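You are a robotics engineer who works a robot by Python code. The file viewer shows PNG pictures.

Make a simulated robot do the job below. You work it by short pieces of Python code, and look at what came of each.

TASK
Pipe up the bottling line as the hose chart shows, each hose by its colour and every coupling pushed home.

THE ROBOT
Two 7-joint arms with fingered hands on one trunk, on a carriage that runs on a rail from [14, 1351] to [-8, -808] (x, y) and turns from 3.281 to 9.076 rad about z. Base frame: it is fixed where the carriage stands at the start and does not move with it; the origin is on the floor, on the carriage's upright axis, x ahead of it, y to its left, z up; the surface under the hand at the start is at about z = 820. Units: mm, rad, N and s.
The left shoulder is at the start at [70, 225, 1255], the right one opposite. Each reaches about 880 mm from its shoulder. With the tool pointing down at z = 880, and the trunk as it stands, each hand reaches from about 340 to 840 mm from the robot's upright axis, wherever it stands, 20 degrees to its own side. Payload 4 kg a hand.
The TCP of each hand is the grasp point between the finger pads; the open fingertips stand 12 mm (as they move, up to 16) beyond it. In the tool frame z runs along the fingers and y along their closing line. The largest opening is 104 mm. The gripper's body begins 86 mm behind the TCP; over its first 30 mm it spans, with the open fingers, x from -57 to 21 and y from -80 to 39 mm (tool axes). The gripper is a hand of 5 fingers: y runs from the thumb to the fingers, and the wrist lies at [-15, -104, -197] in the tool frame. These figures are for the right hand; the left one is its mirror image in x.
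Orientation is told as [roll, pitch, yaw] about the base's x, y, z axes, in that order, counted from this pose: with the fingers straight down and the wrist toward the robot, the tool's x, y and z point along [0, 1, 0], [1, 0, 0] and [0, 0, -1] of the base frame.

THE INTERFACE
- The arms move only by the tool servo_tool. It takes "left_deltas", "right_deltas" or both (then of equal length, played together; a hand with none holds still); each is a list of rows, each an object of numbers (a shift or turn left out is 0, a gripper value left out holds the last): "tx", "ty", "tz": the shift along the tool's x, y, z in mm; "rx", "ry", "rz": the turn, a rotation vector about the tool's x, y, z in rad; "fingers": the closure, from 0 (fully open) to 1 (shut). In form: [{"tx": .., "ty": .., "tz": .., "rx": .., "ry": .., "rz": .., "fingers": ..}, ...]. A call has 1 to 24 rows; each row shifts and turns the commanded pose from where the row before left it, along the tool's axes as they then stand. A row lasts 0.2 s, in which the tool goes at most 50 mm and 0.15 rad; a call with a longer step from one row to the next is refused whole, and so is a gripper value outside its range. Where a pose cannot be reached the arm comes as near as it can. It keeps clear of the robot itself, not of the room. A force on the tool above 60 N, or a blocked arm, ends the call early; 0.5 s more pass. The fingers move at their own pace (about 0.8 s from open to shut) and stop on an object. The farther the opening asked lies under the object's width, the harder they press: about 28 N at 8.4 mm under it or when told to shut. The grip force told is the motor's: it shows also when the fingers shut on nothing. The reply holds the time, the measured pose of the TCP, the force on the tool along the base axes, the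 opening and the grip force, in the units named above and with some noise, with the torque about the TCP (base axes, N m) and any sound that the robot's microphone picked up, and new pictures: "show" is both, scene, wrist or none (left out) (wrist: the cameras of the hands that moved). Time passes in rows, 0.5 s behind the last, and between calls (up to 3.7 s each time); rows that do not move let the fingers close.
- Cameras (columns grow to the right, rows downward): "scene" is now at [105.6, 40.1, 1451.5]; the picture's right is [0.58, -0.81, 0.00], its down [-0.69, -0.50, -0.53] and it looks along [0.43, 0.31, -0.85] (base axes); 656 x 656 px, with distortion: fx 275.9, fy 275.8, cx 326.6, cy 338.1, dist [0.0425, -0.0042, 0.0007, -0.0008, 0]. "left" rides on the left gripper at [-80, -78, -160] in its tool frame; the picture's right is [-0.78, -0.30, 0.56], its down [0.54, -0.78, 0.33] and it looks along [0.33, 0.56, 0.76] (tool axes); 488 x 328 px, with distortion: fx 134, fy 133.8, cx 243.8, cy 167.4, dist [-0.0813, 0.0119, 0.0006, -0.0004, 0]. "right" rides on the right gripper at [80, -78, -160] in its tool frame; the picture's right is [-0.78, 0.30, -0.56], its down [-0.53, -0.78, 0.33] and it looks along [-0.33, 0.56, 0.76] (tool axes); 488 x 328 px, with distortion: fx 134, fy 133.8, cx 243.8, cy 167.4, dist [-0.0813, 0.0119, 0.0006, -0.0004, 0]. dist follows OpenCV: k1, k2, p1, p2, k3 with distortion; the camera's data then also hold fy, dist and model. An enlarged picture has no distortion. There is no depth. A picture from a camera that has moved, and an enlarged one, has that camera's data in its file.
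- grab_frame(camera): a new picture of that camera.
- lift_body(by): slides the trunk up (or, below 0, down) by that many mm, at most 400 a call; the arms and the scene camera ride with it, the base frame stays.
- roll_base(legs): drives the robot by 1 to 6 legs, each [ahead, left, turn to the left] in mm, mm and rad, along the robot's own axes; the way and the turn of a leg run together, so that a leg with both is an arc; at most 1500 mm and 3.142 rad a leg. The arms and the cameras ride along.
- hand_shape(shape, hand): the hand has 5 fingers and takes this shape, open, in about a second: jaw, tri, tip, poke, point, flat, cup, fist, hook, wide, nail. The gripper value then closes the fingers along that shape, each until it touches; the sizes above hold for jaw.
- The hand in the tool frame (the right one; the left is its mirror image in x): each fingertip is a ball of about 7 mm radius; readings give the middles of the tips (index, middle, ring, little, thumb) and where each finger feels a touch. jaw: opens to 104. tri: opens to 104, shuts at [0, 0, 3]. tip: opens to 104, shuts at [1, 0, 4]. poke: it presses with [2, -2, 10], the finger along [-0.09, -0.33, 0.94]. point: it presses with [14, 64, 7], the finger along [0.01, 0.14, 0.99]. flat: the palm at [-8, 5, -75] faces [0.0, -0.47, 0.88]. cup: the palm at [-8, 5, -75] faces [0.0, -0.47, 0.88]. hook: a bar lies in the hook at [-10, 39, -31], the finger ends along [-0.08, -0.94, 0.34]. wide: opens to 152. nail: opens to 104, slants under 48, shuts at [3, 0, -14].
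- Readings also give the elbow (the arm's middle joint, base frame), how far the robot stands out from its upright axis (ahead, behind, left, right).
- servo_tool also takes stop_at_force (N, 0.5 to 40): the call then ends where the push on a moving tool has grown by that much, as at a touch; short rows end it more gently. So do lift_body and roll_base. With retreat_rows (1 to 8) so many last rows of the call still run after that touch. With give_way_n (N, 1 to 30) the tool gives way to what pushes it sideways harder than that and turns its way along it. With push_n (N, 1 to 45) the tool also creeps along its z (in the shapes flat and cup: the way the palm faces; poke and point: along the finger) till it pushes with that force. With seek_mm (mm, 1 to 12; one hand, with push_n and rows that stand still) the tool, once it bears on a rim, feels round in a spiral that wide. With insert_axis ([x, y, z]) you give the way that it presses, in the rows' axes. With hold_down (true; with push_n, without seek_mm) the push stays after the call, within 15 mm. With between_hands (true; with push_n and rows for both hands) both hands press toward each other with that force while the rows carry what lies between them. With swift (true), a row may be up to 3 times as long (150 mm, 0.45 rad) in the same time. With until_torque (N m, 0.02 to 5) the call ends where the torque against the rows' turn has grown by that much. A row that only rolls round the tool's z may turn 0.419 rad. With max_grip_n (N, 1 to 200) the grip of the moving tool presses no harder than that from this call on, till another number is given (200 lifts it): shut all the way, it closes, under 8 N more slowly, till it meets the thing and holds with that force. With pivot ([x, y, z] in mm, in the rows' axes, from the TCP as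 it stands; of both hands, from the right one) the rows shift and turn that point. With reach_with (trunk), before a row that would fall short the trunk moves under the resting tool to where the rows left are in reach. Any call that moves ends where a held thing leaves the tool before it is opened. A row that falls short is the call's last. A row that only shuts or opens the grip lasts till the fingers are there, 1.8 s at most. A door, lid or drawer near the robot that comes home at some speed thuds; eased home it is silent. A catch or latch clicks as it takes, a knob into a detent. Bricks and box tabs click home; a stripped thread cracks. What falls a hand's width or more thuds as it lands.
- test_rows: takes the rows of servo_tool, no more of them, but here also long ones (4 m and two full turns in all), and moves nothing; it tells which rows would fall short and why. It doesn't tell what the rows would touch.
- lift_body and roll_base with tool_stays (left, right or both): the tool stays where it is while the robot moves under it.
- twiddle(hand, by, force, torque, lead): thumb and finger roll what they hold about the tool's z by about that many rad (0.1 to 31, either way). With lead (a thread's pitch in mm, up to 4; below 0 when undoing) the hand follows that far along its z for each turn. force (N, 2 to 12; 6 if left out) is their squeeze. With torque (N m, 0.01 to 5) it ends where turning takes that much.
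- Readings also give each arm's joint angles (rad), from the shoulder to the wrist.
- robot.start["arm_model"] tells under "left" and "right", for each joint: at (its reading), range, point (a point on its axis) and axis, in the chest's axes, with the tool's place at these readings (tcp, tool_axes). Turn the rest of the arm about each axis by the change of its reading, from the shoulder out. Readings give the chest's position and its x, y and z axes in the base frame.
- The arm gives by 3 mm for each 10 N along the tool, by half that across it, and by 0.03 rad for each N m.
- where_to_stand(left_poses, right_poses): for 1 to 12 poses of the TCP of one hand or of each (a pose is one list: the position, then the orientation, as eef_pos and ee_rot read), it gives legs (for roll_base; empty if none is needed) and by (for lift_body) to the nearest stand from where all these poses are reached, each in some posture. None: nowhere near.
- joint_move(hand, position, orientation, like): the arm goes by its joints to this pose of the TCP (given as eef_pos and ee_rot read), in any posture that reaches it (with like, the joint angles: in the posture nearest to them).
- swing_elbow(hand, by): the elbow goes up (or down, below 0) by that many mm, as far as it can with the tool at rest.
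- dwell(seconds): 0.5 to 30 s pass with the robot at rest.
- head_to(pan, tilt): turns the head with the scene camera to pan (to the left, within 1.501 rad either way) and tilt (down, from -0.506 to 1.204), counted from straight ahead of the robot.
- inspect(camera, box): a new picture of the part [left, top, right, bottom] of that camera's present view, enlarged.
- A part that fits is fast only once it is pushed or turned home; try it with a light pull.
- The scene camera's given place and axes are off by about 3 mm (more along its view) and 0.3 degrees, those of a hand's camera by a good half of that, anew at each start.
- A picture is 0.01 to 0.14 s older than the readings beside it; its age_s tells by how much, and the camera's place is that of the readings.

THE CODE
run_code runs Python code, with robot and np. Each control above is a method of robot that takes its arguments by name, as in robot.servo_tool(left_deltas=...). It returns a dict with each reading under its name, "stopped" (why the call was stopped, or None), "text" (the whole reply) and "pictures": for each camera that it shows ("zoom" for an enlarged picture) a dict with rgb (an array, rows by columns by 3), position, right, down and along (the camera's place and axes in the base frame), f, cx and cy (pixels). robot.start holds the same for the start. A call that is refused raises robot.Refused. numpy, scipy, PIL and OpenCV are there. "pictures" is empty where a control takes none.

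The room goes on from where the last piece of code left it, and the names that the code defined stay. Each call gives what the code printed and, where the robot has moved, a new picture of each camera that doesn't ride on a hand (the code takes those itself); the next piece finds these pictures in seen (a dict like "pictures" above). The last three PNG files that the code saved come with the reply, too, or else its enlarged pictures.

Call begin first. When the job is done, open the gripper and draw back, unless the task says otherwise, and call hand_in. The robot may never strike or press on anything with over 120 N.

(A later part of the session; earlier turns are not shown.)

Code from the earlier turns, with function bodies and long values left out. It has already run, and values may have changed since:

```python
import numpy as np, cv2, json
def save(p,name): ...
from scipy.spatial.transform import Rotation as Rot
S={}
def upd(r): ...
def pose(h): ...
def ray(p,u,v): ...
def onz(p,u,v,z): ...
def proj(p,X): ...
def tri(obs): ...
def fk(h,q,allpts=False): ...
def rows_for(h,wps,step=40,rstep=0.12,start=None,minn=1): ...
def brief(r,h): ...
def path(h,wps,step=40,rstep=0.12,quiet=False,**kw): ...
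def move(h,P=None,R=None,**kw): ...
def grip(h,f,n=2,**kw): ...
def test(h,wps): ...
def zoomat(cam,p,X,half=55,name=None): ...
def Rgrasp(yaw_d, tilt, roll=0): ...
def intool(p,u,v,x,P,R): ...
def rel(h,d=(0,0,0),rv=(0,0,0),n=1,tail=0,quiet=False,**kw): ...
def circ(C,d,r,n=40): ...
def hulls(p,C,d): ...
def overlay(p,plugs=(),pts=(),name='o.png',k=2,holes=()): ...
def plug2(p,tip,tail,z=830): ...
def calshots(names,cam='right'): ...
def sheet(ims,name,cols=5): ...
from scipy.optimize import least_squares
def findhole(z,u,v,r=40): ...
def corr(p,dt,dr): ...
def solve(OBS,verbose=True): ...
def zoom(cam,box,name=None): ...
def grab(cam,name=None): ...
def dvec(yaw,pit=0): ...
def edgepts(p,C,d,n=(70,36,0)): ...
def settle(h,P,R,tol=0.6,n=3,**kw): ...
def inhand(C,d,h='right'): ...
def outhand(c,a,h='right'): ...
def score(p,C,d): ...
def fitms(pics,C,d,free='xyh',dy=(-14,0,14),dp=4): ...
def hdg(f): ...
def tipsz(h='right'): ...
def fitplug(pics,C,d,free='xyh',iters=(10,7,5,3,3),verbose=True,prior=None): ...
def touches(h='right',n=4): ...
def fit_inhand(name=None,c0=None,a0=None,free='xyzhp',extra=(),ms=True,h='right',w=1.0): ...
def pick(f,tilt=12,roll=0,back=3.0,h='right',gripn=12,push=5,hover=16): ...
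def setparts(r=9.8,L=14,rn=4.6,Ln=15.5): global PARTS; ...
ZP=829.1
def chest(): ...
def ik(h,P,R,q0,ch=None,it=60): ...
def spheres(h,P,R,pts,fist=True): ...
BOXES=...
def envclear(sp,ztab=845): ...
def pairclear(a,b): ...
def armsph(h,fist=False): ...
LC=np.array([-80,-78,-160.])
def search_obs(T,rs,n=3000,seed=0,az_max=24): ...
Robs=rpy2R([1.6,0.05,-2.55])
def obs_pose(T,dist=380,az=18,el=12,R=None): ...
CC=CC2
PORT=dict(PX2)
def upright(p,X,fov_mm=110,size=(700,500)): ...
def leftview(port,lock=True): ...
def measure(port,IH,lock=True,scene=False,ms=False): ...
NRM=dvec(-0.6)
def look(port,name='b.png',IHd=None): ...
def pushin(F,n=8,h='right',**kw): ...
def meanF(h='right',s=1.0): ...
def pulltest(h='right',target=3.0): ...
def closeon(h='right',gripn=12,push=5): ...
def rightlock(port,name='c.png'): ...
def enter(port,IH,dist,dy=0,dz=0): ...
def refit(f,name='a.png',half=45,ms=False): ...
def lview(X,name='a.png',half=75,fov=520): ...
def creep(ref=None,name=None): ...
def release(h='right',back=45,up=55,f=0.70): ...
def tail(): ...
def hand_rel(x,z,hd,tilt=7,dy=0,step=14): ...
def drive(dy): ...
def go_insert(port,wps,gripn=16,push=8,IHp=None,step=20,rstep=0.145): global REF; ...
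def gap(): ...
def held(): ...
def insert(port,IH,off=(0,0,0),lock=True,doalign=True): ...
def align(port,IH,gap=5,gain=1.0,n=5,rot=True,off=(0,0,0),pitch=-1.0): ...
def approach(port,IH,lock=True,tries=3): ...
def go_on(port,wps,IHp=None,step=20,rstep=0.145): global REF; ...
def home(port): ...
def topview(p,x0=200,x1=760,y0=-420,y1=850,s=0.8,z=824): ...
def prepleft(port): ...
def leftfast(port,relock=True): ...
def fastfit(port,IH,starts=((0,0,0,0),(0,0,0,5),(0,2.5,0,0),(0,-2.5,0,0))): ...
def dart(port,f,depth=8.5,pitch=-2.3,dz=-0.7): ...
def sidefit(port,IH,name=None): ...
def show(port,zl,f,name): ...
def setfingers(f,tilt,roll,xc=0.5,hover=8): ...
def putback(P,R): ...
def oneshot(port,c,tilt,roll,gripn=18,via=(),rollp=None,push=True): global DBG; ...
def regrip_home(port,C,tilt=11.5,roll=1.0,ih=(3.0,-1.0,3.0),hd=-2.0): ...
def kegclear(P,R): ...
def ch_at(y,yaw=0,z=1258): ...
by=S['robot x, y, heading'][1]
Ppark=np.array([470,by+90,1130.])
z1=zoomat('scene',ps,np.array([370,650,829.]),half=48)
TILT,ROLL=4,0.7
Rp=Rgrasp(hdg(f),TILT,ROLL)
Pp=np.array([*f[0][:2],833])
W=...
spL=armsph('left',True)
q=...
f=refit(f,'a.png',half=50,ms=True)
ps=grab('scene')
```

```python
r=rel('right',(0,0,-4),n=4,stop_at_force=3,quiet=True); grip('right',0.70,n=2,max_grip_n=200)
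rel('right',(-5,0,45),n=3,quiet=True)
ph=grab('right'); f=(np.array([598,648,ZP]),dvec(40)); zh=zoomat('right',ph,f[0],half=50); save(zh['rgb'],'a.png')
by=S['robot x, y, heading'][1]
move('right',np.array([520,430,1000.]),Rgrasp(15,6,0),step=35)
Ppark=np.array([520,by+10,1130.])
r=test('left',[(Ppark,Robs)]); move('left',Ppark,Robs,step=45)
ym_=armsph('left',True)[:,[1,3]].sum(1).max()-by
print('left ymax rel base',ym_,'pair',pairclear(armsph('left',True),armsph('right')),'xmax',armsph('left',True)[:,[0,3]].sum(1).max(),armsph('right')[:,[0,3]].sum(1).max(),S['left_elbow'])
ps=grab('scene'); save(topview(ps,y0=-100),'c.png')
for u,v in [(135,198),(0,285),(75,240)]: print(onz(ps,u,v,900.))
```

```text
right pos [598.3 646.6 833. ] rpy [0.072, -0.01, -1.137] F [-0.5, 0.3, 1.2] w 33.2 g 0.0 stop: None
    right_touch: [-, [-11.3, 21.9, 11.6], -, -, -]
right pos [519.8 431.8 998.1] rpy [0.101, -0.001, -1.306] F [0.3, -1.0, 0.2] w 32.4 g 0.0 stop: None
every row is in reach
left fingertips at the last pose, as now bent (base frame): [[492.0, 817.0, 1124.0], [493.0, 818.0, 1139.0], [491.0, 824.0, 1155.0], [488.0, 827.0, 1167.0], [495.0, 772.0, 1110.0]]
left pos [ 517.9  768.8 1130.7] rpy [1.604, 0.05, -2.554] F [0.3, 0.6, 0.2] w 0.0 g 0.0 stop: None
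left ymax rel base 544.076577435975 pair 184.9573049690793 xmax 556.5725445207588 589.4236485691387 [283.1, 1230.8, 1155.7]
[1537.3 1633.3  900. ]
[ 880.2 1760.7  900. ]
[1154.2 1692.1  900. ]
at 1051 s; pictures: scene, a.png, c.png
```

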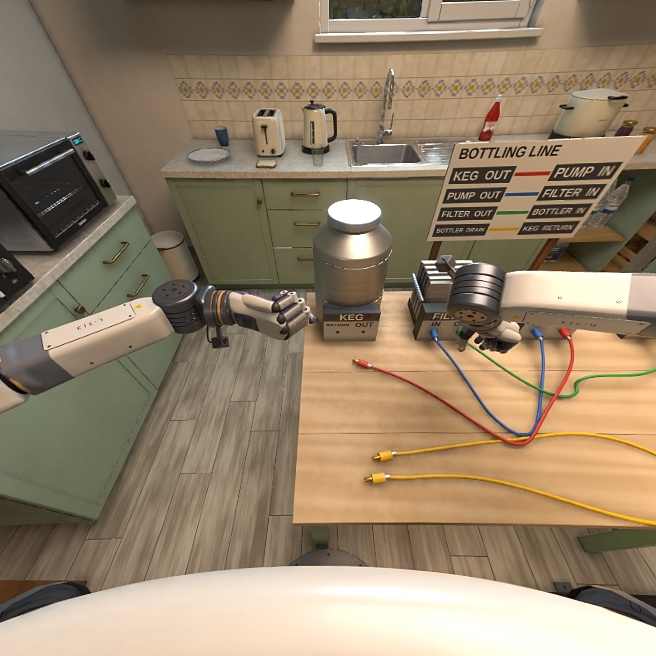

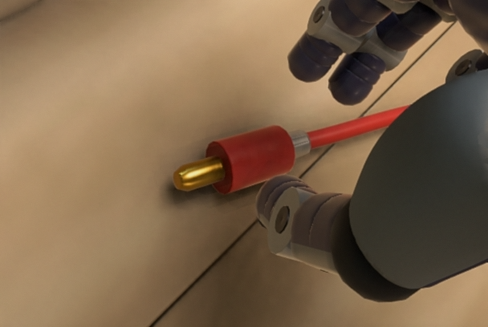

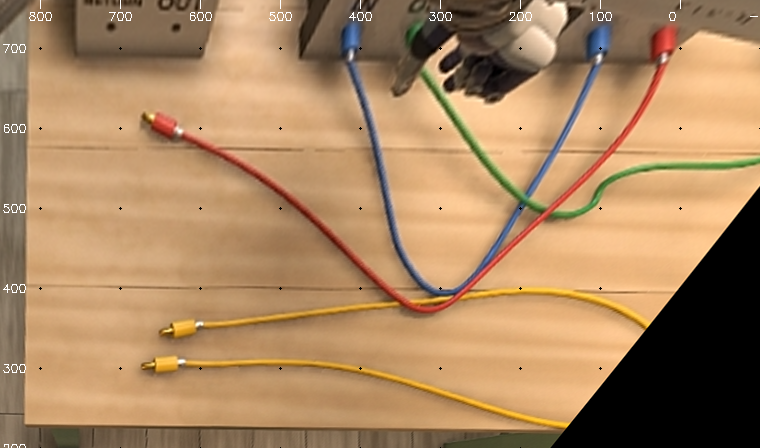

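```python
f=fitplug([zh],*plug2(zh,(173,182),(310,141),ZP))
drive(930-by)
port='KEG_OUT'
Pl,Rl,ql=obs_pose(PORT[port]-[12,0,0],dist=440,az=23,el=6)
TILT,ROLL=8.5,1.6; Rp=Rgrasp(hdg(f),TILT,ROLL); Pp=np.array([*f[0][:2],833])
R1=Rgrasp(0.5,7.5,25); P1=PORT[port]-11.5*NRM-R1@np.array([31.5,-1,8.])
W=[(np.array([560,620,900.]),Rgrasp(5,10,0)),(Pp+[0,0,25],Rp),(Pp,Rp),(np.array([615,642,856.]),Rgrasp(30,8,6)),(P1,R1),(P1+24*NRM,R1)]
r=test('right',W); r=test('left',[(Pl+[0,60,60],Rl),(Pl,Rl)])
qL,ptsL=ik('left',Pl,Rl,ql); spL=spheres('left',Pl,Rl,ptsL); print('ymax',spL[:,[1,3]].sum(1).max())
q=np.array(S['right_joint angles'])
for P,R in W:
    q2,pts=ik('right',P,R,q)
    if q2 is None: print('no ik'); continue
    q=q2; print(np.round(q,2).tolist(),'pair %.0f keg %.0f env %.0f'%(pairclear(spheres('right',P,R,pts),spL),kegclear(P,R),envclear(spheres('right',P,R,pts)[2:7],780)))
```

```text
plug [597.  645.6 829.1] heading 66.1 len 56.3
fit [597.6 646.  829.1] yaw 66.5 pitch 0.0 med res 0.47 n 77
base [9.9, 934.9, -0.024] hand [520.2 609.7 998.6] stop None g 0.1 32.4 F [-0.1, 0.4, 0.8]
obs [524.4 863.6 990.5] cam [ 504.7 1040.2  909.9] q [1.07, 0.64, -1.63, 1.59, 0.04, 0.64, -0.63] env 33 pair 173 img [0.72, 0.13]
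every row is in reach
right fingertips at the last pose, as now bent (base frame): [[677.0, 615.0, 874.0], [660.0, 612.0, 873.0], [636.0, 664.0, 911.0], [624.0, 667.0, 916.0], [668.0, 656.0, 855.0]]
every row is in reach
left fingertips at the last pose, as now bent (base frame): [[497.0, 913.0, 983.0], [498.0, 914.0, 998.0], [497.0, 919.0, 1014.0], [494.0, 923.0, 1026.0], [501.0, 867.0, 969.0]]
ymax 1406.3341875680096
[1.49, 0.74, -1.97, 1.73, -2.2, 1.59, -0.49] pair 97 keg 83 env 81
[1.53, 0.85, -2.17, 1.72, -2.6, 0.83, -1.2] pair 104 keg 154 env 95
[1.47, 0.82, -2.17, 1.67, -2.65, 0.81, -1.16] pair 101 keg 154 env 93
[1.41, 0.64, -2.02, 1.57, -2.46, 1.37, -0.79] pair 73 keg 88 env 77
[1.31, 0.24, -2.0, 1.01, -2.34, 1.79, -0.63] pair 31 keg 28 env 25
[1.3, 0.18, -2.0, 0.84, -2.34, 1.73, -0.71] pair 46 keg 11 env 2
at 1053 s; pictures: scene
```

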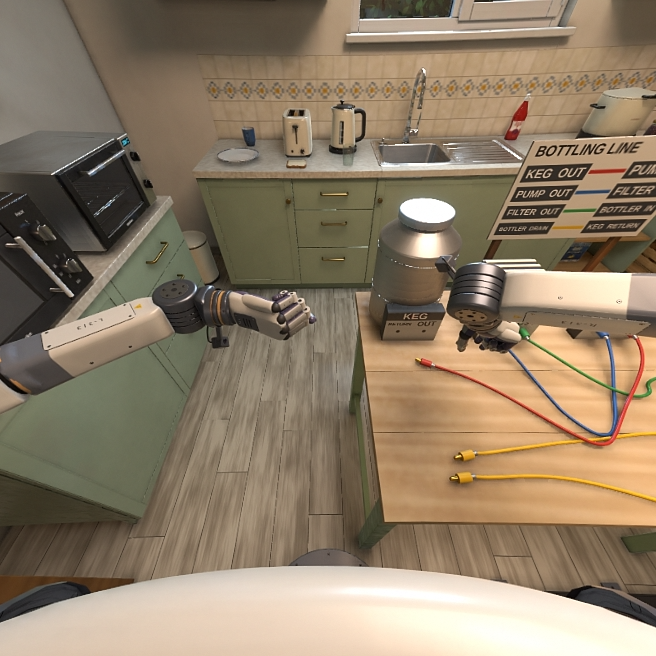

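```python
move('right',np.array([555,620,895.]),Rgrasp(5,10,0),step=30,quiet=True)
X=rightlock(port,'a.png'); X2=rightlock('KEG_RET','a.png')
for p_,X_ in [(port,X),('KEG_RET',X2)]:
    if abs(X_[1]-PORT[p_][1])<4: PORT[p_][1]+=0.6*(X_[1]-PORT[p_][1])
Pl,Rl,ql=obs_pose(PORT[port]-[12,0,0],dist=455,az=23,el=6)
path('left',[(Pl+[0,40,60],Rl),(Pl,Rl)],step=40)
move('right',Pp+[-3,-5,35],Rp,step=30,quiet=True)
f=refit(f,'c.png',half=50,ms=True); Rp=Rgrasp(hdg(f),TILT,ROLL)
c=setfingers(f,TILT,ROLL,xc=1.0,hover=12)
prepleft(port)
```

```text
hole by right cam - model [ 0.4 -1.3  0. ]
hole by right cam - model [ 0.1 -0.7  0. ]
obs [518.6 876.5 992.1] cam [ 498.9 1053.2  911.5] q [1.06, 0.68, -1.63, 1.62, 0.04, 0.65, -0.64] env 35 pair 106 img [0.72, 0.13]
left pos [518.2 877.7 991.7] rpy [1.601, 0.054, -2.551] F [0.8, -0.5, 0.9] w 0.0 g 0.1 stop: None
score 15.4 fit [598.3 645.2 829.1] yaw 65.2 pitch 0.0 med res 0.47 n 71
xy error [-0.4 -0.3]
right pos [597.5 642.9 832.3] rpy [0.15, -0.032, -0.438] F [-0.1, -0.5, -0.3] w 32.5 g 0.0 stop: stopped in row 8 (right hand): the force on the tool changed by as much as was asked; the commanded pose now lies on the row's line, as far along as the tool got
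right pos [598.8 643.8 832.5] rpy [0.151, -0.03, -0.438] F [-0.5, -0.3, 6.1] w 31.0 g 0.2 stop: None
    right_touch: [-, [-12.7, 20.9, 12.4], -, -, [-5.5, -24.7, 10.9]]
tips tool [[8.0, 21.5, 3.6], [-8.8, 21.9, 4.5], [-0.1, -22.7, 3.3]] z [830.8 827.4 828.5]
in hand [ 0.5 -1.2  3.5] tilt 8.6 skew -0.3
score 15.1 fit [596.7 644.9 829.1] yaw 64.3 pitch 0.0 med res 0.47 n 80
in hand [-0.4 -2.4  3.3] tilt 8.7 skew 0.6
shifted [-2.1 -0.6  1.5]
score 15.4 fit [597.  644.1 829.1] yaw 64.5 pitch 0.0 med res 0.47 n 80
in hand [ 0.2 -0.3  3.8] tilt 8.6 skew 0.4
left lock [-0.9 -0.3 -0.5]
at 1065 s; pictures: scene, a.png, c.png, b.png
```

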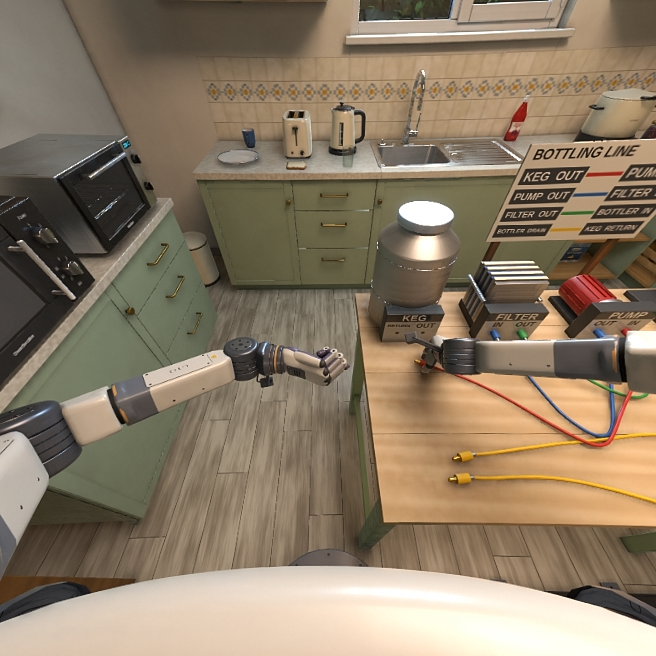

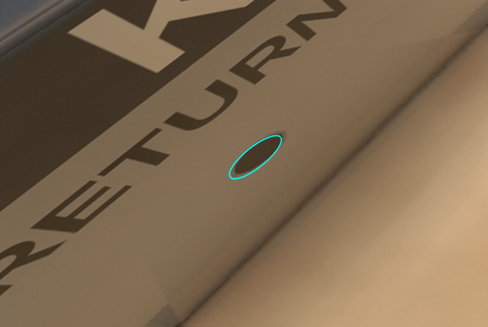

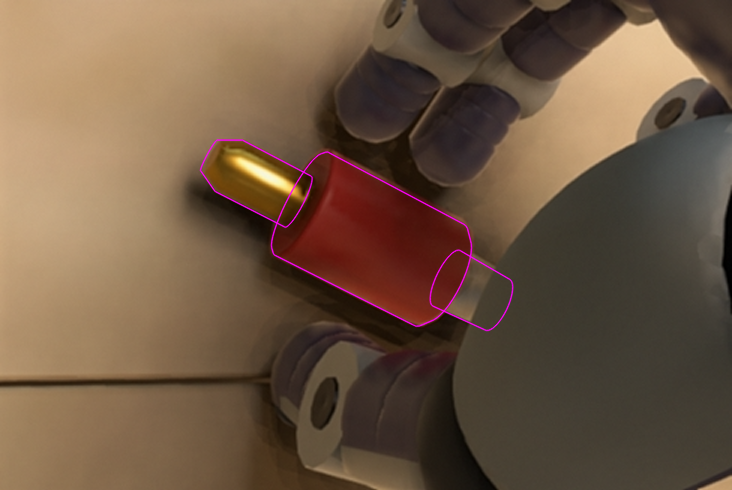

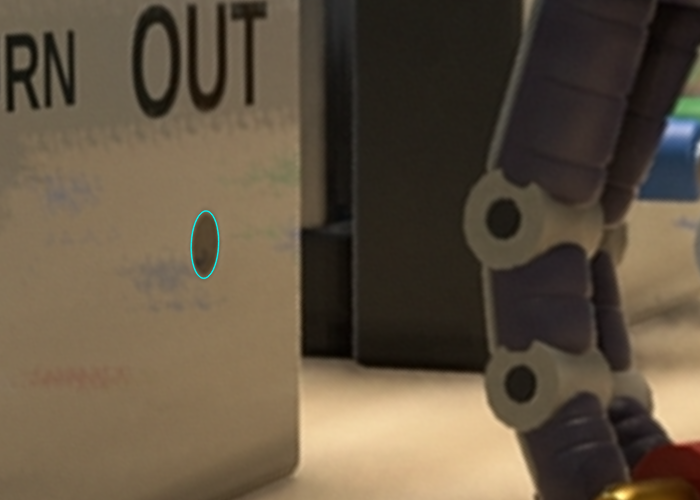

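```python
def oneshot(port,c,tilt,roll,gripn=18,via=(),rollp=None,gap0=13,tiltp=None,check=None):
    Pb,Rb=pose('right'); closeon(gripn=gripn,push=4.5); t0=S['time_s']
    if not held(): print('no grip'); return None
    T=np.array(S['right_fingertips']); ym=((T[0,1]+T[1,1])/2+T[4,1])/2-0.5
    IH=(np.array([c[0]+0.7,ym-1.0,4.0]),np.array([np.cos(np.radians(tilt-0.5)),0.02,np.sin(np.radians(tilt-0.5))]))
    R1=Rgrasp(0.5,tilt-1 if tiltp is None else tiltp,roll if rollp is None else rollp); P1=PORT[port]-gap0*NRM-R1@(IH[0]+30*IH[1])
    rows=rows_for('right',[(pose('right')[0]+[0,0,6],pose('right')[1])]+list(via)+[(P1,R1)],20,0.145)+[{}]
    r=upd(robot.servo_tool(right_deltas=rows)); brief(r,'right')
    if r['stopped'] or not held(): print('lost'); return None
    f,z,zl,sc=fastfit(port,IH); C,d=f; e=C+30*d-PORT[port]; ih=inhand(*f); pit=np.degrees(np.arcsin(d[2]))
    print('t %.1f score %.1f tip-port'%(S['time_s']-t0,sc),e)
    global DBG; DBG=dict(f=f,z=z,zl=zl)
    def pics():
        overlay(z,[f],name='a.png',k=1.5); show(port,zl,f,'b.png')
    def back():
        path('right',[(pose('right')[0]+[-18,0,-2],pose('right')[1])]+list(via)[::-1]+[(Pb+[0,0,5],Rb)],step=15,rstep=0.12)
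        rel('right',(0,0,-6),n=5,stop_at_force=3,quiet=True); grip('right',0.70,n=2,max_grip_n=200)
    if abs(hdg(f))>11 or abs(pit)>10 or np.hypot(e[1],e[2])>8 or e[0]>-4:
        print('odd'); back(); pics(); return None
    IH,e=dart(port,f); print('t %.1f'%(S['time_s']-t0)); DBG['IH']=IH
    if check: print('clear',check(*pose('right')))
    e,pit,z2,f2=sidefit(port,IH)
    if e[0]<3.0 or not held():
        print('not entered'); back(); pics(); show(port,z2,f2,'c.png'); return None
    if abs(pit+0.5)>1.5:
        dzz=float(np.clip(26*np.tan(np.radians(pit+0.5)),-3,3.5)); rel('right',(0.5,0,dzz),n=1,quiet=True); print('raised',dzz)
        e,pit,z2,f2=sidefit(port,IH)
    if pit>3.5:
        print('pitched'); pics(); show(port,z2,f2,'c.png'); return None
    r=upd(robot.servo_tool(right_deltas=[{'fingers':1.0}],max_grip_n=25))
    r=pushin(10,n=7)
    e,pit,z2,f2=sidefit(port,IH)
    pics(); show(port,z2,f2,'c.png'); return e,pit,f2
R1=Rgrasp(0.5,8,30); P1=PORT[port]-20*NRM-R1@np.array([30.5,-1,8.])
via=[(np.array([612,641,854.]),Rgrasp(32,9,6))]
r=test('right',via+[(P1,R1),(P1+32*NRM,Rgrasp(0.5,5,30))])
print(kegclear(P1+32*NRM,Rgrasp(0.5,5,30)))
q,pts=ik('right',P1,R1,q); pc=pairclear(spheres('right',P1,R1,pts),armsph('left',True)); print('pair',pc)
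if 'every row' in r['text'] and pc>20:
    res=oneshot(port,c,TILT,ROLL,via=via,rollp=30,gap0=20,tiltp=9,check=kegclear); print(res)
```

```text
every row is in reach
right fingertips at the last pose, as now bent (base frame): [[676.0, 617.0, 874.0], [660.0, 615.0, 873.0], [637.0, 669.0, 908.0], [626.0, 673.0, 913.0], [667.0, 656.0, 851.0]]
12.665643779759023
pair 33.403898616511725
right pos [596.5 643.4 832.7] rpy [0.15, -0.032, -0.439] F [0.6, -0.4, 5.9] w 31.7 g 0.0 stop: None
    right_touch: [-, [-12.9, 21.4, 11.7], -, -, [-5.4, -25.2, 10.9]]
tips tool [[8.0, 21.5, 3.6], [-8.5, 22.8, 4.2], [0.7, -22.7, 3.2]] z [831.  828.  828.9]
right pos [598.  644.7 832.9] rpy [0.15, -0.032, -0.439] F [1.0, 0.3, 3.7] w 15.5 g 18.5 stop: None
    right_touch: [[8.3, 8.2, 3.5], [-11.3, 9.4, 6.3], -, -, [-0.5, -11.5, 2.9]]
tips tool [[8.0, 11.9, 3.9], [-8.8, 12.5, 2.9], [0.1, -16.4, 3.1]] z [830.6 829.1 829.3]
right pos [635.1 633.6 866.5] rpy [0.151, -0.522, -1.554] F [0.4, -0.2, -0.4] w 14.1 g 13.1 stop: None
    right_touch: [[7.9, 6.8, 4.8], [-9.6, 7.9, 2.9], -, -, [1.6, -11.1, 3.2]]
fit [638.  638.3 862.4] yaw 8.7 pitch 5.2 med res 0.49 n 118
in hand [ 2.8 -6.1  1.7] tilt 0.2 skew -4.1
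t 2.7 score 27.3 tip-port [-20.1   6.2   1.2]
right pos [660.6 631.7 866.8] rpy [0.001, -0.53, -1.637] F [-2.1, 0.4, -3.1] w 13.5 g 18.4 stop: None
    right_touch: [[7.6, 6.4, 3.4], [-9.1, 7.7, 4.4], -, -, [0.2, -12.1, 3.1]]
by reading tip-port [ 6.  -0.9 -2.8]
t 6.9
clear -10.211754109628316
side view: tip-port [ 2.4 -0.9 -0.8] pitch 2.3
not entered
right pos [598.8 646.1 840.2] rpy [0.148, -0.034, -0.44] F [0.1, 0.5, 0.1] w 14.6 g 12.2 stop: None
    right_touch: [[7.8, 7.8, 3.5], [-9.3, 8.1, 4.2], -, -, [1.1, -11.0, 3.0]]
right pos [598.2 647.1 837. ] rpy [0.15, -0.032, -0.441] F [-0.5, -0.5, 0.9] w 14.1 g 17.2 stop: stopped in row 5 (right hand): the force on the tool changed by as much as was asked; the commanded pose now lies on the row's line, as far along as the tool got
    right_touch: [[9.4, 7.1, 3.2], [-9.2, 7.7, 3.7], -, -, [0.8, -10.7, 2.7]]
right pos [598.4 647.  836.6] rpy [0.152, -0.032, -0.441] F [-0.1, -0.4, -0.3] w 31.5 g 0.1 stop: None
None
at 1081 s; pictures: scene, a.png, b.png, c.png
```

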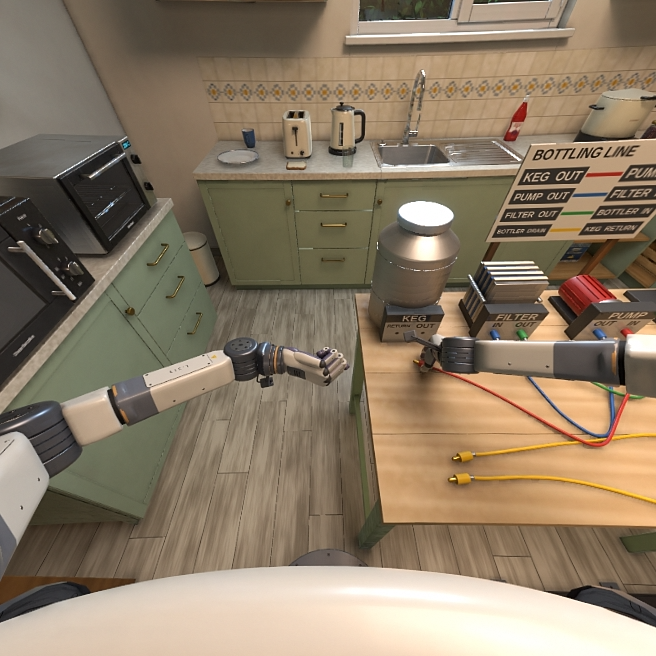

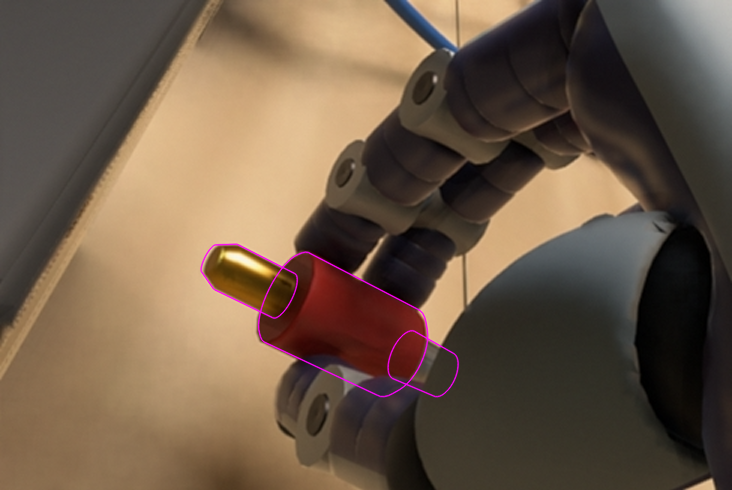

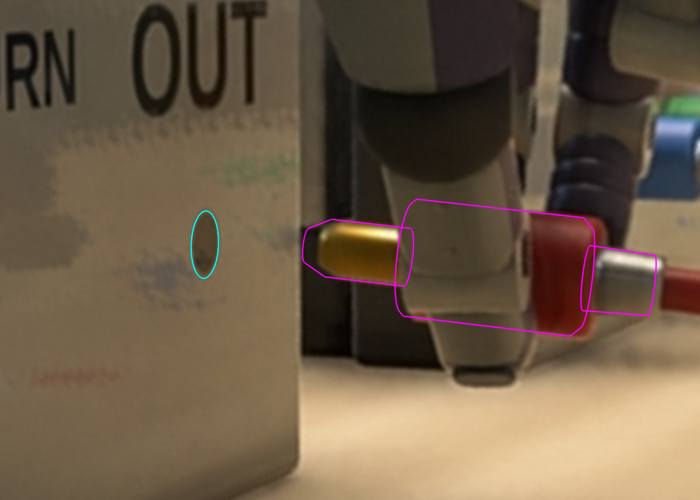

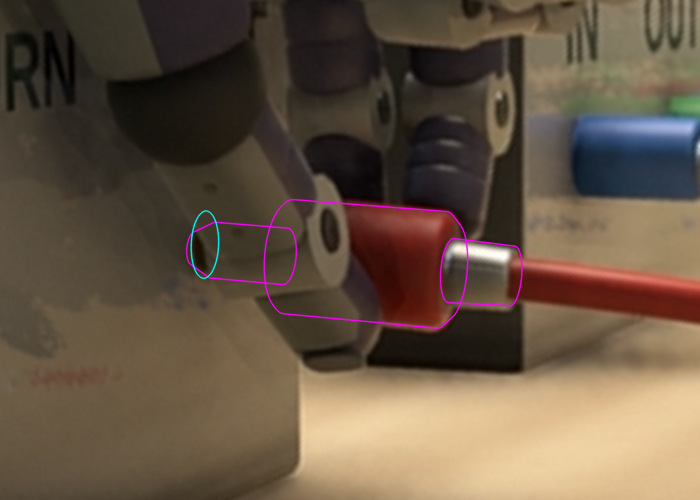

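```python
rel('right',(-5,0,50),n=3,quiet=True)
path('right',[(np.array([500,660,1030.]),Rgrasp(25,5,0))],step=35)
ph=None
print(CC, type(robot), LC)
ps=grab('scene'); zk=zoomat('scene',ps,np.array([740,674,1000.]),half=90)
a=np.linspace(0,2*np.pi,40); overlay(zk,pts=[[830+118*np.cos(t),674+118*np.sin(t),z] for t in a for z in (850,1050)],holes=[PORT['KEG_OUT'],PORT['KEG_RET']],name='a.png',k=1)
print({k:(v if k!='rgb' else v.shape) for k,v in zk.items()},{k:(v if k!='rgb' else v.shape) for k,v in ps.items()})
```

```text
right pos [ 500.4  659.6 1030.6] rpy [0.088, -0.004, -1.139] F [-0.5, -0.3, 0.9] w 31.5 g 0.0 stop: None
{'right': (array([ 0.5,  2.1, -1. ]), array([ 0., -0.,  0.])), 'scene': (array([ 0.1, -0. ,  3.5]), array([-0., -0.,  0.])), 'left': (array([ 2.9,  3.3, -0.5]), array([-0., -0., -0.]))} <class '__main__.Robot'> [ -80.  -78. -160.]
{'position': array([ 140. ,  929.7, 1472.8]), 'right': array([-0., -1., -0.]), 'down': array([-0.8,  0. , -0.7]), 'along': array([ 0.7, -0. , -0.8]), 'f': 1013.1, 'cx': 1.2, 'cy': 520.4, 'age_s': 0.028, 'rgb': (656, 656, 3)} {'position': array([ 140. ,  929.7, 1472.8]), 'right': array([-0., -1., -0.]), 'down': array([-0.8,  0. , -0.7]), 'along': array([ 0.7, -0. , -0.8]), 'f': 275.9, 'cx': 326.6, 'cy': 338.1, 'fy': 275.8, 'dist': array([ 0., -0.,  0., -0.,  0.]), 'model': 'radial', 'age_s': 0.028, 'rgb': (656, 656, 3)}
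at 1084 s; pictures: scene, a.png
```

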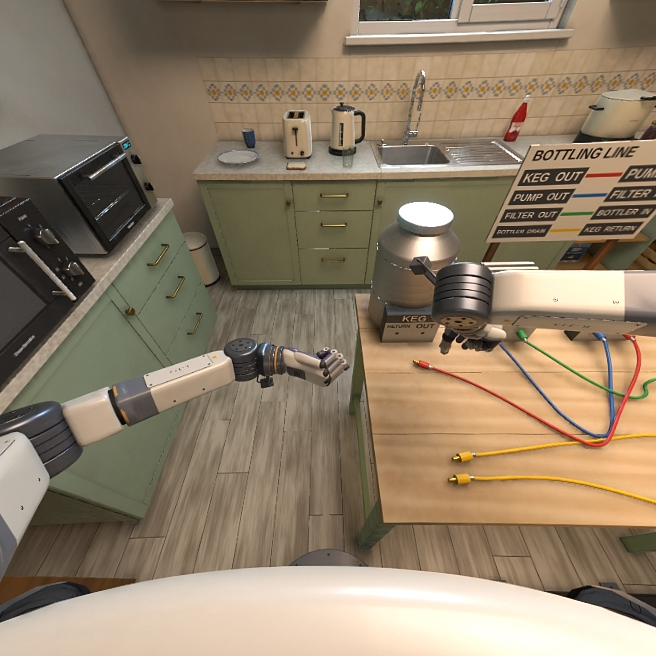

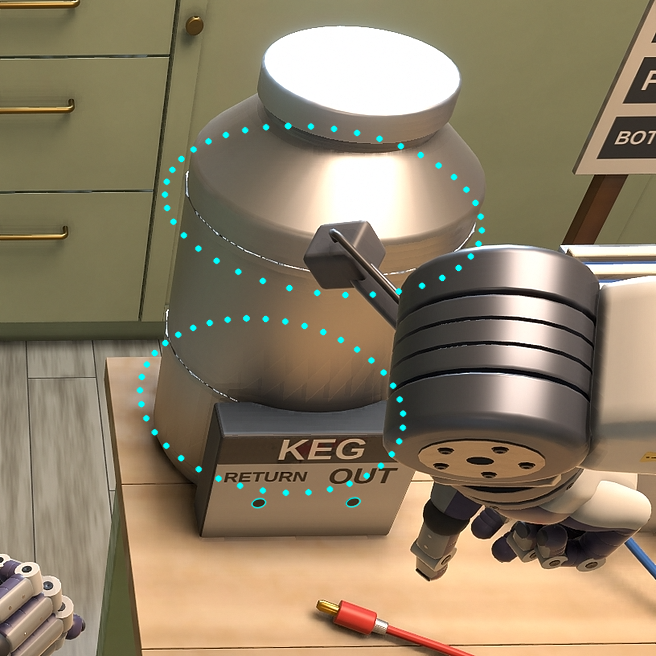

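```python
RB=robot; MIR=False
Mv=np.array([1,-1,1.]); SW={'left':'right','right':'left','scene':'scene','zoom':'zoom'}
def m_read(r):
    o={}
    for k,v in r.items():
        k2=k
        if k.startswith('left_') or k.startswith('right_'):
            h,n=k.split('_',1); k2=SW[h]+'_'+n
            if n in('eef_pos','elbow','contact_force','mean force'): v=(np.array(v)*Mv).tolist()
            elif n in('ee_rot','moment'): v=(np.array(v)*-Mv).tolist()
            elif n in('fingertips','touch') and v is not None: v=[None if t is None else [-t[0],t[1],t[2]] for t in v]
        elif k=='chest position': v=(np.array(v)*Mv).tolist()
        elif k=='chest axes': v=(np.array(v)*Mv[None,:]*Mv[:,None]).tolist()
        elif k=='robot x, y, heading': v=[v[0],-v[1],-v[2]]
        elif k=='text': v=v.replace('left_','@@').replace('right_','left_').replace('@@','right_')
        elif k=='pictures': v={}
        o[k2]=v
    return o
def m_args(kw):
    o={}
    for k,v in kw.items():
        if k.endswith('_deltas'):
            k=SW[k.split('_')[0]]+'_deltas'; v=[{a:(-b if a in('tx','ry','rz') else b) for a,b in q.items()} for q in v]
        elif k in('insert_axis','pivot'): v=[-v[0],v[1],v[2]]
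        elif k in('hand','tool_stays') and v in SW: v=SW[v]
        elif k=='legs': v=[[a,-b,-c] for a,b,c in v]
        o[k]=v
    return o
class MirrorRobot:
    Refused=RB.Refused
    def __getattr__(s,n):
        assert n in('servo_tool','test_rows','dwell','roll_base','lift_body','hand_shape','swing_elbow'),n
        return lambda **kw: m_read(getattr(RB,n)(**m_args(kw)))
def m_pic(p):
    q=dict(p); q.pop('_lab',None); q['rgb']=np.ascontiguousarray(p['rgb'][:,::-1]); W=p['rgb'].shape[1]
    q['position']=np.array(p['position'])*Mv; q['along']=np.array(p['along'])*Mv; q['down']=np.array(p['down'])*Mv; q['right']=-np.array(p['right'])*Mv; q['cx']=W-1-p['cx']
    if p.get('dist') is not None: q['dist']=np.array(p['dist'],float)*[1,1,1,-1,1]
    return q
def grab(cam,name=None):
    c=SW[cam] if MIR else cam
    p=corr(RB.grab_frame(camera=c)['pictures'][c],*CC[c]); p=m_pic(p) if MIR else p
    if name: save(p,name)
    return p
def zoom(cam,box,name=None):
    c=SW[cam] if MIR else cam; W=656 if cam=='scene' else 488; b=[int(x) for x in box]
    if MIR: b=[W-b[2],b[1],W-b[0],b[3]]
    p=corr(RB.inspect(camera=c,box=b)['pictures']['zoom'],*CC[c]); p=m_pic(p) if MIR else p
    if name: save(p,name)
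    return p
def mirror(on):
    global robot,MIR,NRM,BOXES,KEGY
    robot=MirrorRobot() if on else RB
    if on!=MIR:
        MIR=on; s=m_read(dict(S)); S.clear(); S.update(s)
        for k in PORT: PORT[k]=np.array(PORT[k])*Mv
        NRM=NRM*Mv; BOXES=[((lo[0],-hi[1],lo[2]),(hi[0],-lo[1],hi[2])) for lo,hi in BOXES]
    KEGY=-674 if MIR else 674
def kegclear(P,R):
    cam=P+R@np.array([84,-85,-169.]); return np.hypot(cam[0]-830,cam[1]-KEGY)-112-26
def envclear(sp,ztab=845):
    c,r=sp[:,:3],sp[:,3]; m=(c[:,2]-r-ztab).min()
    for lo,hi in BOXES:
        m=min(m,(np.linalg.norm(np.maximum(0,np.maximum(np.array(lo)-c,c-np.array(hi))),axis=1)-r).min())
    dk=np.linalg.norm(c[:,:2]-[830,KEGY],axis=1)-118; dz=c[:,2]-1220
    return min(m,(np.linalg.norm(np.maximum(0,np.stack([dk,dz],1)),axis=1)-r).min())
mirror(False)
by=S['robot x, y, heading'][1]
move('right',np.array([440,by-300,1120.]),Rgrasp(25,5,0),step=40)
move('left',np.array([450,by+40,1150.]),Robs,step=40)
print('pair',pairclear(armsph('left',True),armsph('right')),'ymax',armsph('left',True)[:,[1,3]].sum(1).max())
mirror(True)
for h in('left','right'):
    c,A=chest(); P,R=fk(h,S[h+'_joint angles']); P2,R2=pose(h); print(h,c+A@P-P2,Rot.from_matrix(A@R@R2.T).as_rotvec(degrees=True))
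    p=grab(h); print('cam in tool',R2.T@(p['position']-P2),R2.T@p['along'],R2.T@p['right'])
mirror(False)
drive(340-by)
```

```text
right pos [ 439.9  637.2 1120.8] rpy [0.087, -0.002, -1.131] F [0.6, -0.2, -0.6] w 31.5 g 0.1 stop: None
left pos [ 448.1  977.4 1153.5] rpy [1.597, 0.054, -2.55] F [-0.5, -0.2, -1.1] w 0.0 g 0.1 stop: None
pair 232.27893542595513 ymax 1522.425223404867
left [1.2 0.2 0.4] [-0.  -0.1 -0.1]
cam in tool [ -79.7  -78.7 -160.1] [0.3 0.6 0.8] [-0.8 -0.3  0.6]
right [ 0.5 -1.6 -1.3] [-0. -0.  0.]
cam in tool [  81.7  -81.8 -159.5] [-0.3  0.6  0.8] [-0.8  0.3 -0.6]
base [6.0, 335.6, -0.026] hand [ 433.8   37.9 1120. ] stop None g 0.1 31.5 F [-0.4, 0.1, 0.6]
at 1090 s; pictures: scene
```

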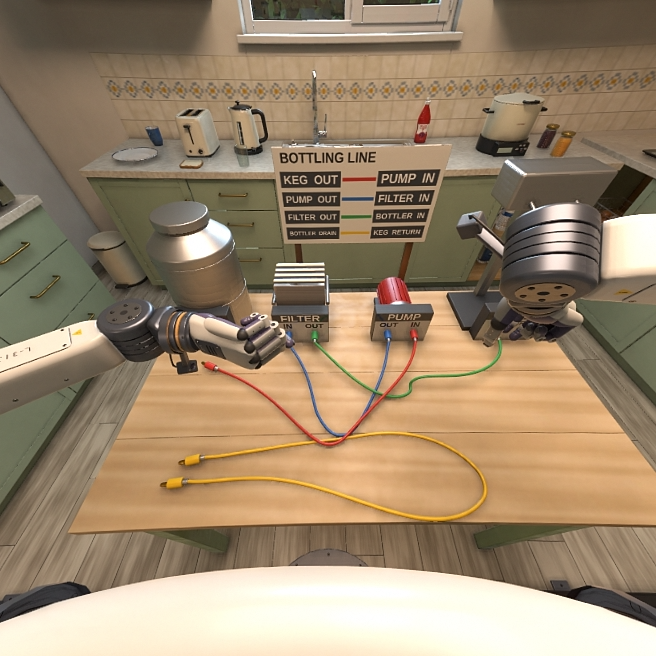

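```python
mirror(True)
by=S['robot x, y, heading'][1]; print(by)
def jpath(h,P,R,qseed,n=14):
    q1,_=ik(h,P,R,qseed); q0=np.array(S[h+'_joint angles']); c,A=chest(); out=[]; other=armsph('left' if h=='right' else 'right')
    print(h,'q0',q0,'q1',np.round(q1,2).tolist())
    for t in np.linspace(0,1,n+1)[1:]:
        p,r,pts,_=fk(h,q0+(q1-q0)*t,True); Pw,Rw=c+A@p,A@r; sp=spheres(h,Pw,Rw,c+pts@A.T,False)
        out.append((Pw,Rw)); print(' ',Pw,'pair %.0f env %.0f xmin %.0f'%(pairclear(sp,other),envclear(sp),(sp[:7,0]-sp[:7,3]).min()))
    return out
WG=jpath('right',np.array([450,by-330,1130.]),Rgrasp(20,5,0),[2.073,0.709,-2.149,2.079,-1.803,1.655,-0.623],n=10)
r=test('right',WG)
WO=jpath('left',np.array([450,by+300,1180.]),Robs,[1.096,1.383,-1.252,1.389,-0.003,1.505,-0.115],n=10)
r=test('left',WO)
```

```text
-335.6
right q0 [ 1.   1.1 -1.2  2.1 -0.3  0.7 -0.1] q1 [2.34, 1.1, -2.21, 2.28, -1.81, 1.8, -0.83]
  [ 414.7 -372.4 1146.1] pair 225 env 212 xmin 328
  [ 391.  -374.7 1133. ] pair 231 env 235 xmin 315
  [ 374.6 -386.8 1114.6] pair 250 env 215 xmin 308
  [ 367.3 -408.6 1094.8] pair 279 env 195 xmin 310
  [ 369.2 -439.2 1077.3] pair 306 env 181 xmin 318
  [ 379.6 -477.4 1066.2] pair 333 env 177 xmin 330
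  [ 396.1 -521.4 1064.5] pair 331 env 184 xmin 342
  [ 415.8 -569.  1074.2] pair 331 env 205 xmin 336
  [ 435.  -617.8 1096.3] pair 333 env 222 xmin 330
  [ 450.  -665.6 1130. ] pair 336 env 224 xmin 322
every row is in reach
left fingertips at the last pose, as now bent (base frame): [[447.0, 660.0, 1188.0], [432.0, 663.0, 1186.0], [416.0, 666.0, 1190.0], [404.0, 670.0, 1193.0], [471.0, 675.0, 1150.0]]
left q0 [ 2.1  1.  -1.9  2.3 -1.8  1.8 -0.8] q1 [1.1, 1.46, -1.24, 1.69, -0.06, 1.42, -0.19]
  [ 414.   -48.6 1093.3] pair 232 env 226 xmin 319
  [ 394.4  -63.5 1076.3] pair 247 env 209 xmin 337
  [ 378.4  -79.5 1069.3] pair 247 env 194 xmin 331
  [ 368.2  -94.3 1071.6] pair 239 env 189 xmin 321
  [ 365.5 -105.2 1081.6] pair 234 env 195 xmin 317
  [ 370.8 -110.  1097.4] pair 226 env 199 xmin 316
  [ 383.6 -106.5 1116.9] pair 225 env 208 xmin 320
  [ 402.6  -93.3 1138.1] pair 237 env 215 xmin 329
  [ 425.6  -69.7 1159.4] pair 261 env 222 xmin 340
  [ 450.   -35.7 1180.1] pair 288 env 223 xmin 354
every row is in reach
right fingertips at the last pose, as now bent (base frame): [[434.0, 50.0, 1171.0], [432.0, 51.0, 1189.0], [423.0, -15.0, 1205.0], [420.0, -21.0, 1215.0], [471.0, 24.0, 1182.0]]
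at 1090 s; pictures: scene
```

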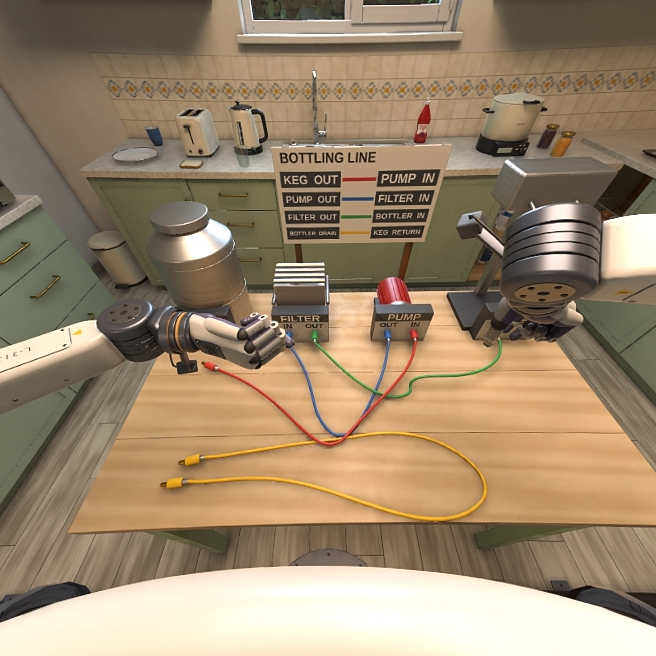

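```python
mirror(False)
zR=zoom('right',[195,150,290,214]); TR=np.mean([np.array(upd(robot.dwell(seconds=0.5))['right_fingertips'])[[0,1,4]] for _ in range(3)],0); PR_,RR_=pose('right'); zR=zoom('right',[195,150,290,214])
mirror(True)
path('right',WG,step=45,rstep=0.13); path('left',WO,step=45,rstep=0.13)
upd(robot.hand_shape(shape='fist',hand='left')); upd(robot.hand_shape(shape='tri',hand='right'))
grip('right',0.70,n=3,max_grip_n=200)
print(S['right_joint angles'],S['left_joint angles'],S['left_shape'],S['right_shape'],S['left_fingertips'])
TL=np.mean([np.array(upd(robot.dwell(seconds=0.5))['right_fingertips'])[[0,1,4]] for _ in range(3)],0); PL_,RL_=pose('right'); zL=zoom('right',[195,150,290,214])
print(TR,TL)
def tipsov(z,P,R,T,name):
    im=cv2.resize(z['rgb'],None,fx=2,fy=2,interpolation=cv2.INTER_CUBIC).copy()
    for t in T:
        X=P+R@t; uv=proj(z,X)[0]; D=np.linalg.norm(X-z['position']); cv2.circle(im,(int(uv[0]*2+.5),int(uv[1]*2+.5)),int(2*7.3*z['f']/D),(255,0,255),1,cv2.LINE_AA); print(uv)
    save(im,name)
tipsov(zR,PR_,RR_,TR,'a.png'); tipsov(zL,PL_,RL_,TL,'b.png')
```

```text
right pos [ 447.2 -666.7 1130.9] rpy [0.084, 0.006, -1.225] F [0.7, -0.2, 0.3] w 0.0 g 0.1 stop: None
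left pos [ 450.7  -35.5 1179.5] rpy [1.601, 0.049, -2.55] F [0.0, 0.3, 0.0] w 31.5 g 0.0 stop: None
right pos [ 447.8 -666.8 1131.2] rpy [0.084, 0.005, -1.225] F [0.7, 0.4, -0.5] w 31.9 g 0.0 stop: None
[1.929, 1.18, -1.733, 2.286, -1.902, 1.99, -0.887] [1.637, 1.454, -1.843, 1.686, 0.009, 1.424, -0.267] fist tri [[-5.9, -4.4, -58.0], [10.2, -7.4, -57.4], [25.1, -9.3, -63.2], [36.8, -10.2, -66.7], [-19.7, 17.7, -19.1]]
[[  9.3  21.8   4.3]
 [ -9.2  23.4   4.3]
 [ -0.3 -23.3   3.5]] [[  8.7  22.7   4.7]
 [ -8.9  21.2   3.6]
 [ -0.6 -23.8   2.7]]
[231.2 140. ]
[278.9 165.4]
[209.6 292.4]
[240.6 128.3]
[285.4 160.2]
[219.8 284.2]
at 1112 s; pictures: scene, a.png, b.png
```

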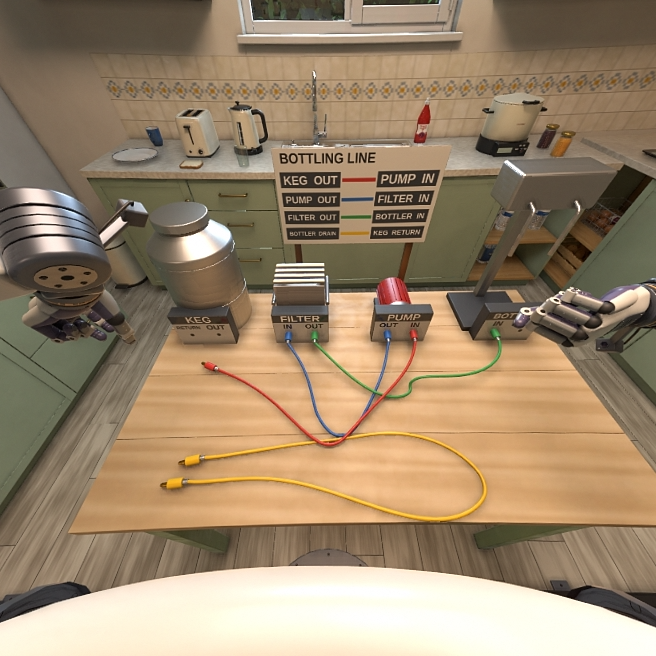

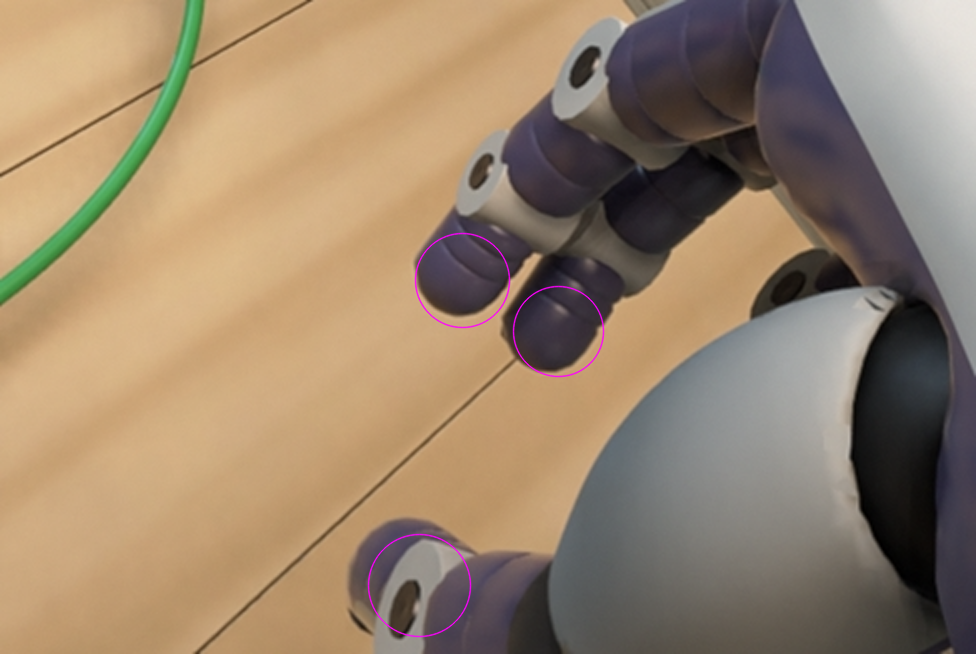

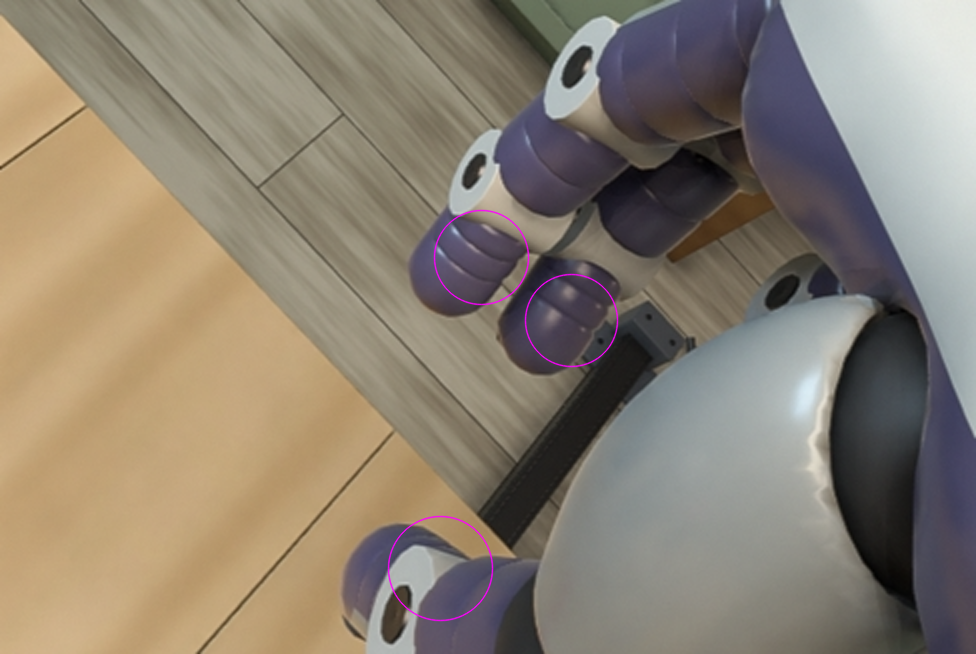

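```python
fR=np.array([[585,67],[483,171],[405,607],[893,289],[790,286]],float); fL=np.array([[577,66],[475,173],[398,613],[877,298],[783,291]],float)
ap=np.array([[18,45,-38],[18,35,-12],[8,-33,-15],[10,-10,-75],[-25,-5,-50.]])
XT=[]
for uv,a in zip((fR+.5)/2-.5,ap):
    o,d=ray(zR,*uv); D=np.linalg.norm(PR_+RR_@a-o); XT.append(RR_.T@(o+D*d-PR_))
XT=np.array(XT); print(XT)
CCL_old=CC['left']
raw=RB.inspect(camera='left',box=[488-290,150,488-195,214])['pictures']['zoom']
# camera pose relative to the tool is nominal: rebuild it without reading noise
def camrel(z,P,R): return R.T@(np.array(z['position'])-P),R.T@np.array([z['right'],z['down'],z['along']]).T
print(camrel(zR,PR_,RR_)[0],camrel(m_pic(raw),PL_,RL_)[0])
def res(x):
    z=m_pic(corr(raw,x[:3],x[3:]))
    return np.r_[(proj(z,PL_+XT@RL_.T)-((fL+.5)/2-.5)).ravel()/1.0,x[:3]/1.7,x[3:]/0.003]
s=least_squares(res,np.zeros(6)); np.set_printoptions(precision=4); print(s.x,CCL_old,CC['right']); np.set_printoptions(precision=1); print(s.fun)
CC['left']=(s.x[:3],s.x[3:])
r=upd(robot.lift_body(by=-110)); print(pose('right')[0],pose('left')[0])
port='KEG_OUT'
W=[(np.array([500,-660,960.]),Rgrasp(5,8,0)),(np.array([560,-670,890.]),Rgrasp(-5,10,0))]
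r=test('right',W)
if 'every row' in r['text']:
    path('right',W,step=30)
    rightlock('KEG_RET','a.png'); rightlock('KEG_OUT','a.png')
    ps=grab('scene'); zs=zoomat('scene',ps,np.array([598,-646,829.]),half=30); save(zs['rgb'],'c.png')
    f=refit((np.array([598,-647,ZP]),dvec(-60)),'b.png',half=50,ms=True)
```

```text
[[ 19.1  39.2 -31.9]
 [ 18.3  31.3  -9.2]
 [  9.5 -32.5 -14.4]
 [  5.4  -6.3 -82.2]
 [ -8.8  13.7 -49.7]]
[  81.1  -79.  -161.3] [  80.4  -77.5 -158.8]
[-1.6641 -0.8425 -2.3392 -0.003   0.0019 -0.0029] (array([ 2.8763,  3.2794, -0.4712]), array([-0.0013, -0.003 , -0.0044])) (array([ 0.4617,  2.075 , -0.9929]), array([ 0.0021, -0.0034,  0.005 ]))
[ 0.2  2.1  0.3  0.3 -2.  -0.9  2.1 -0.9 -1.  -0.1 -1.  -0.5 -1.4 -1.
  0.6 -1. ]
[ 450.    36.6 1069.4] [ 448.5  665.9 1020.5]
right hand would fall short: row 1, 2, 3, 4 (row 1: joint 6 at its end (1 is at the shoulder); short by 93.0 mm and 0.332 rad; no clear posture reaches the last pose from here; with reach_with the robot looks for a place from which the rows are in reach)
right fingertips at the last pose, as now bent (base frame): [[556.0, -665.0, 947.0], [540.0, -662.0, 943.0], [525.0, -659.0, 946.0], [512.0, -657.0, 948.0], [574.0, -690.0, 911.0]]
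at 1114 s; pictures: scene, 1509_zoom.png
```

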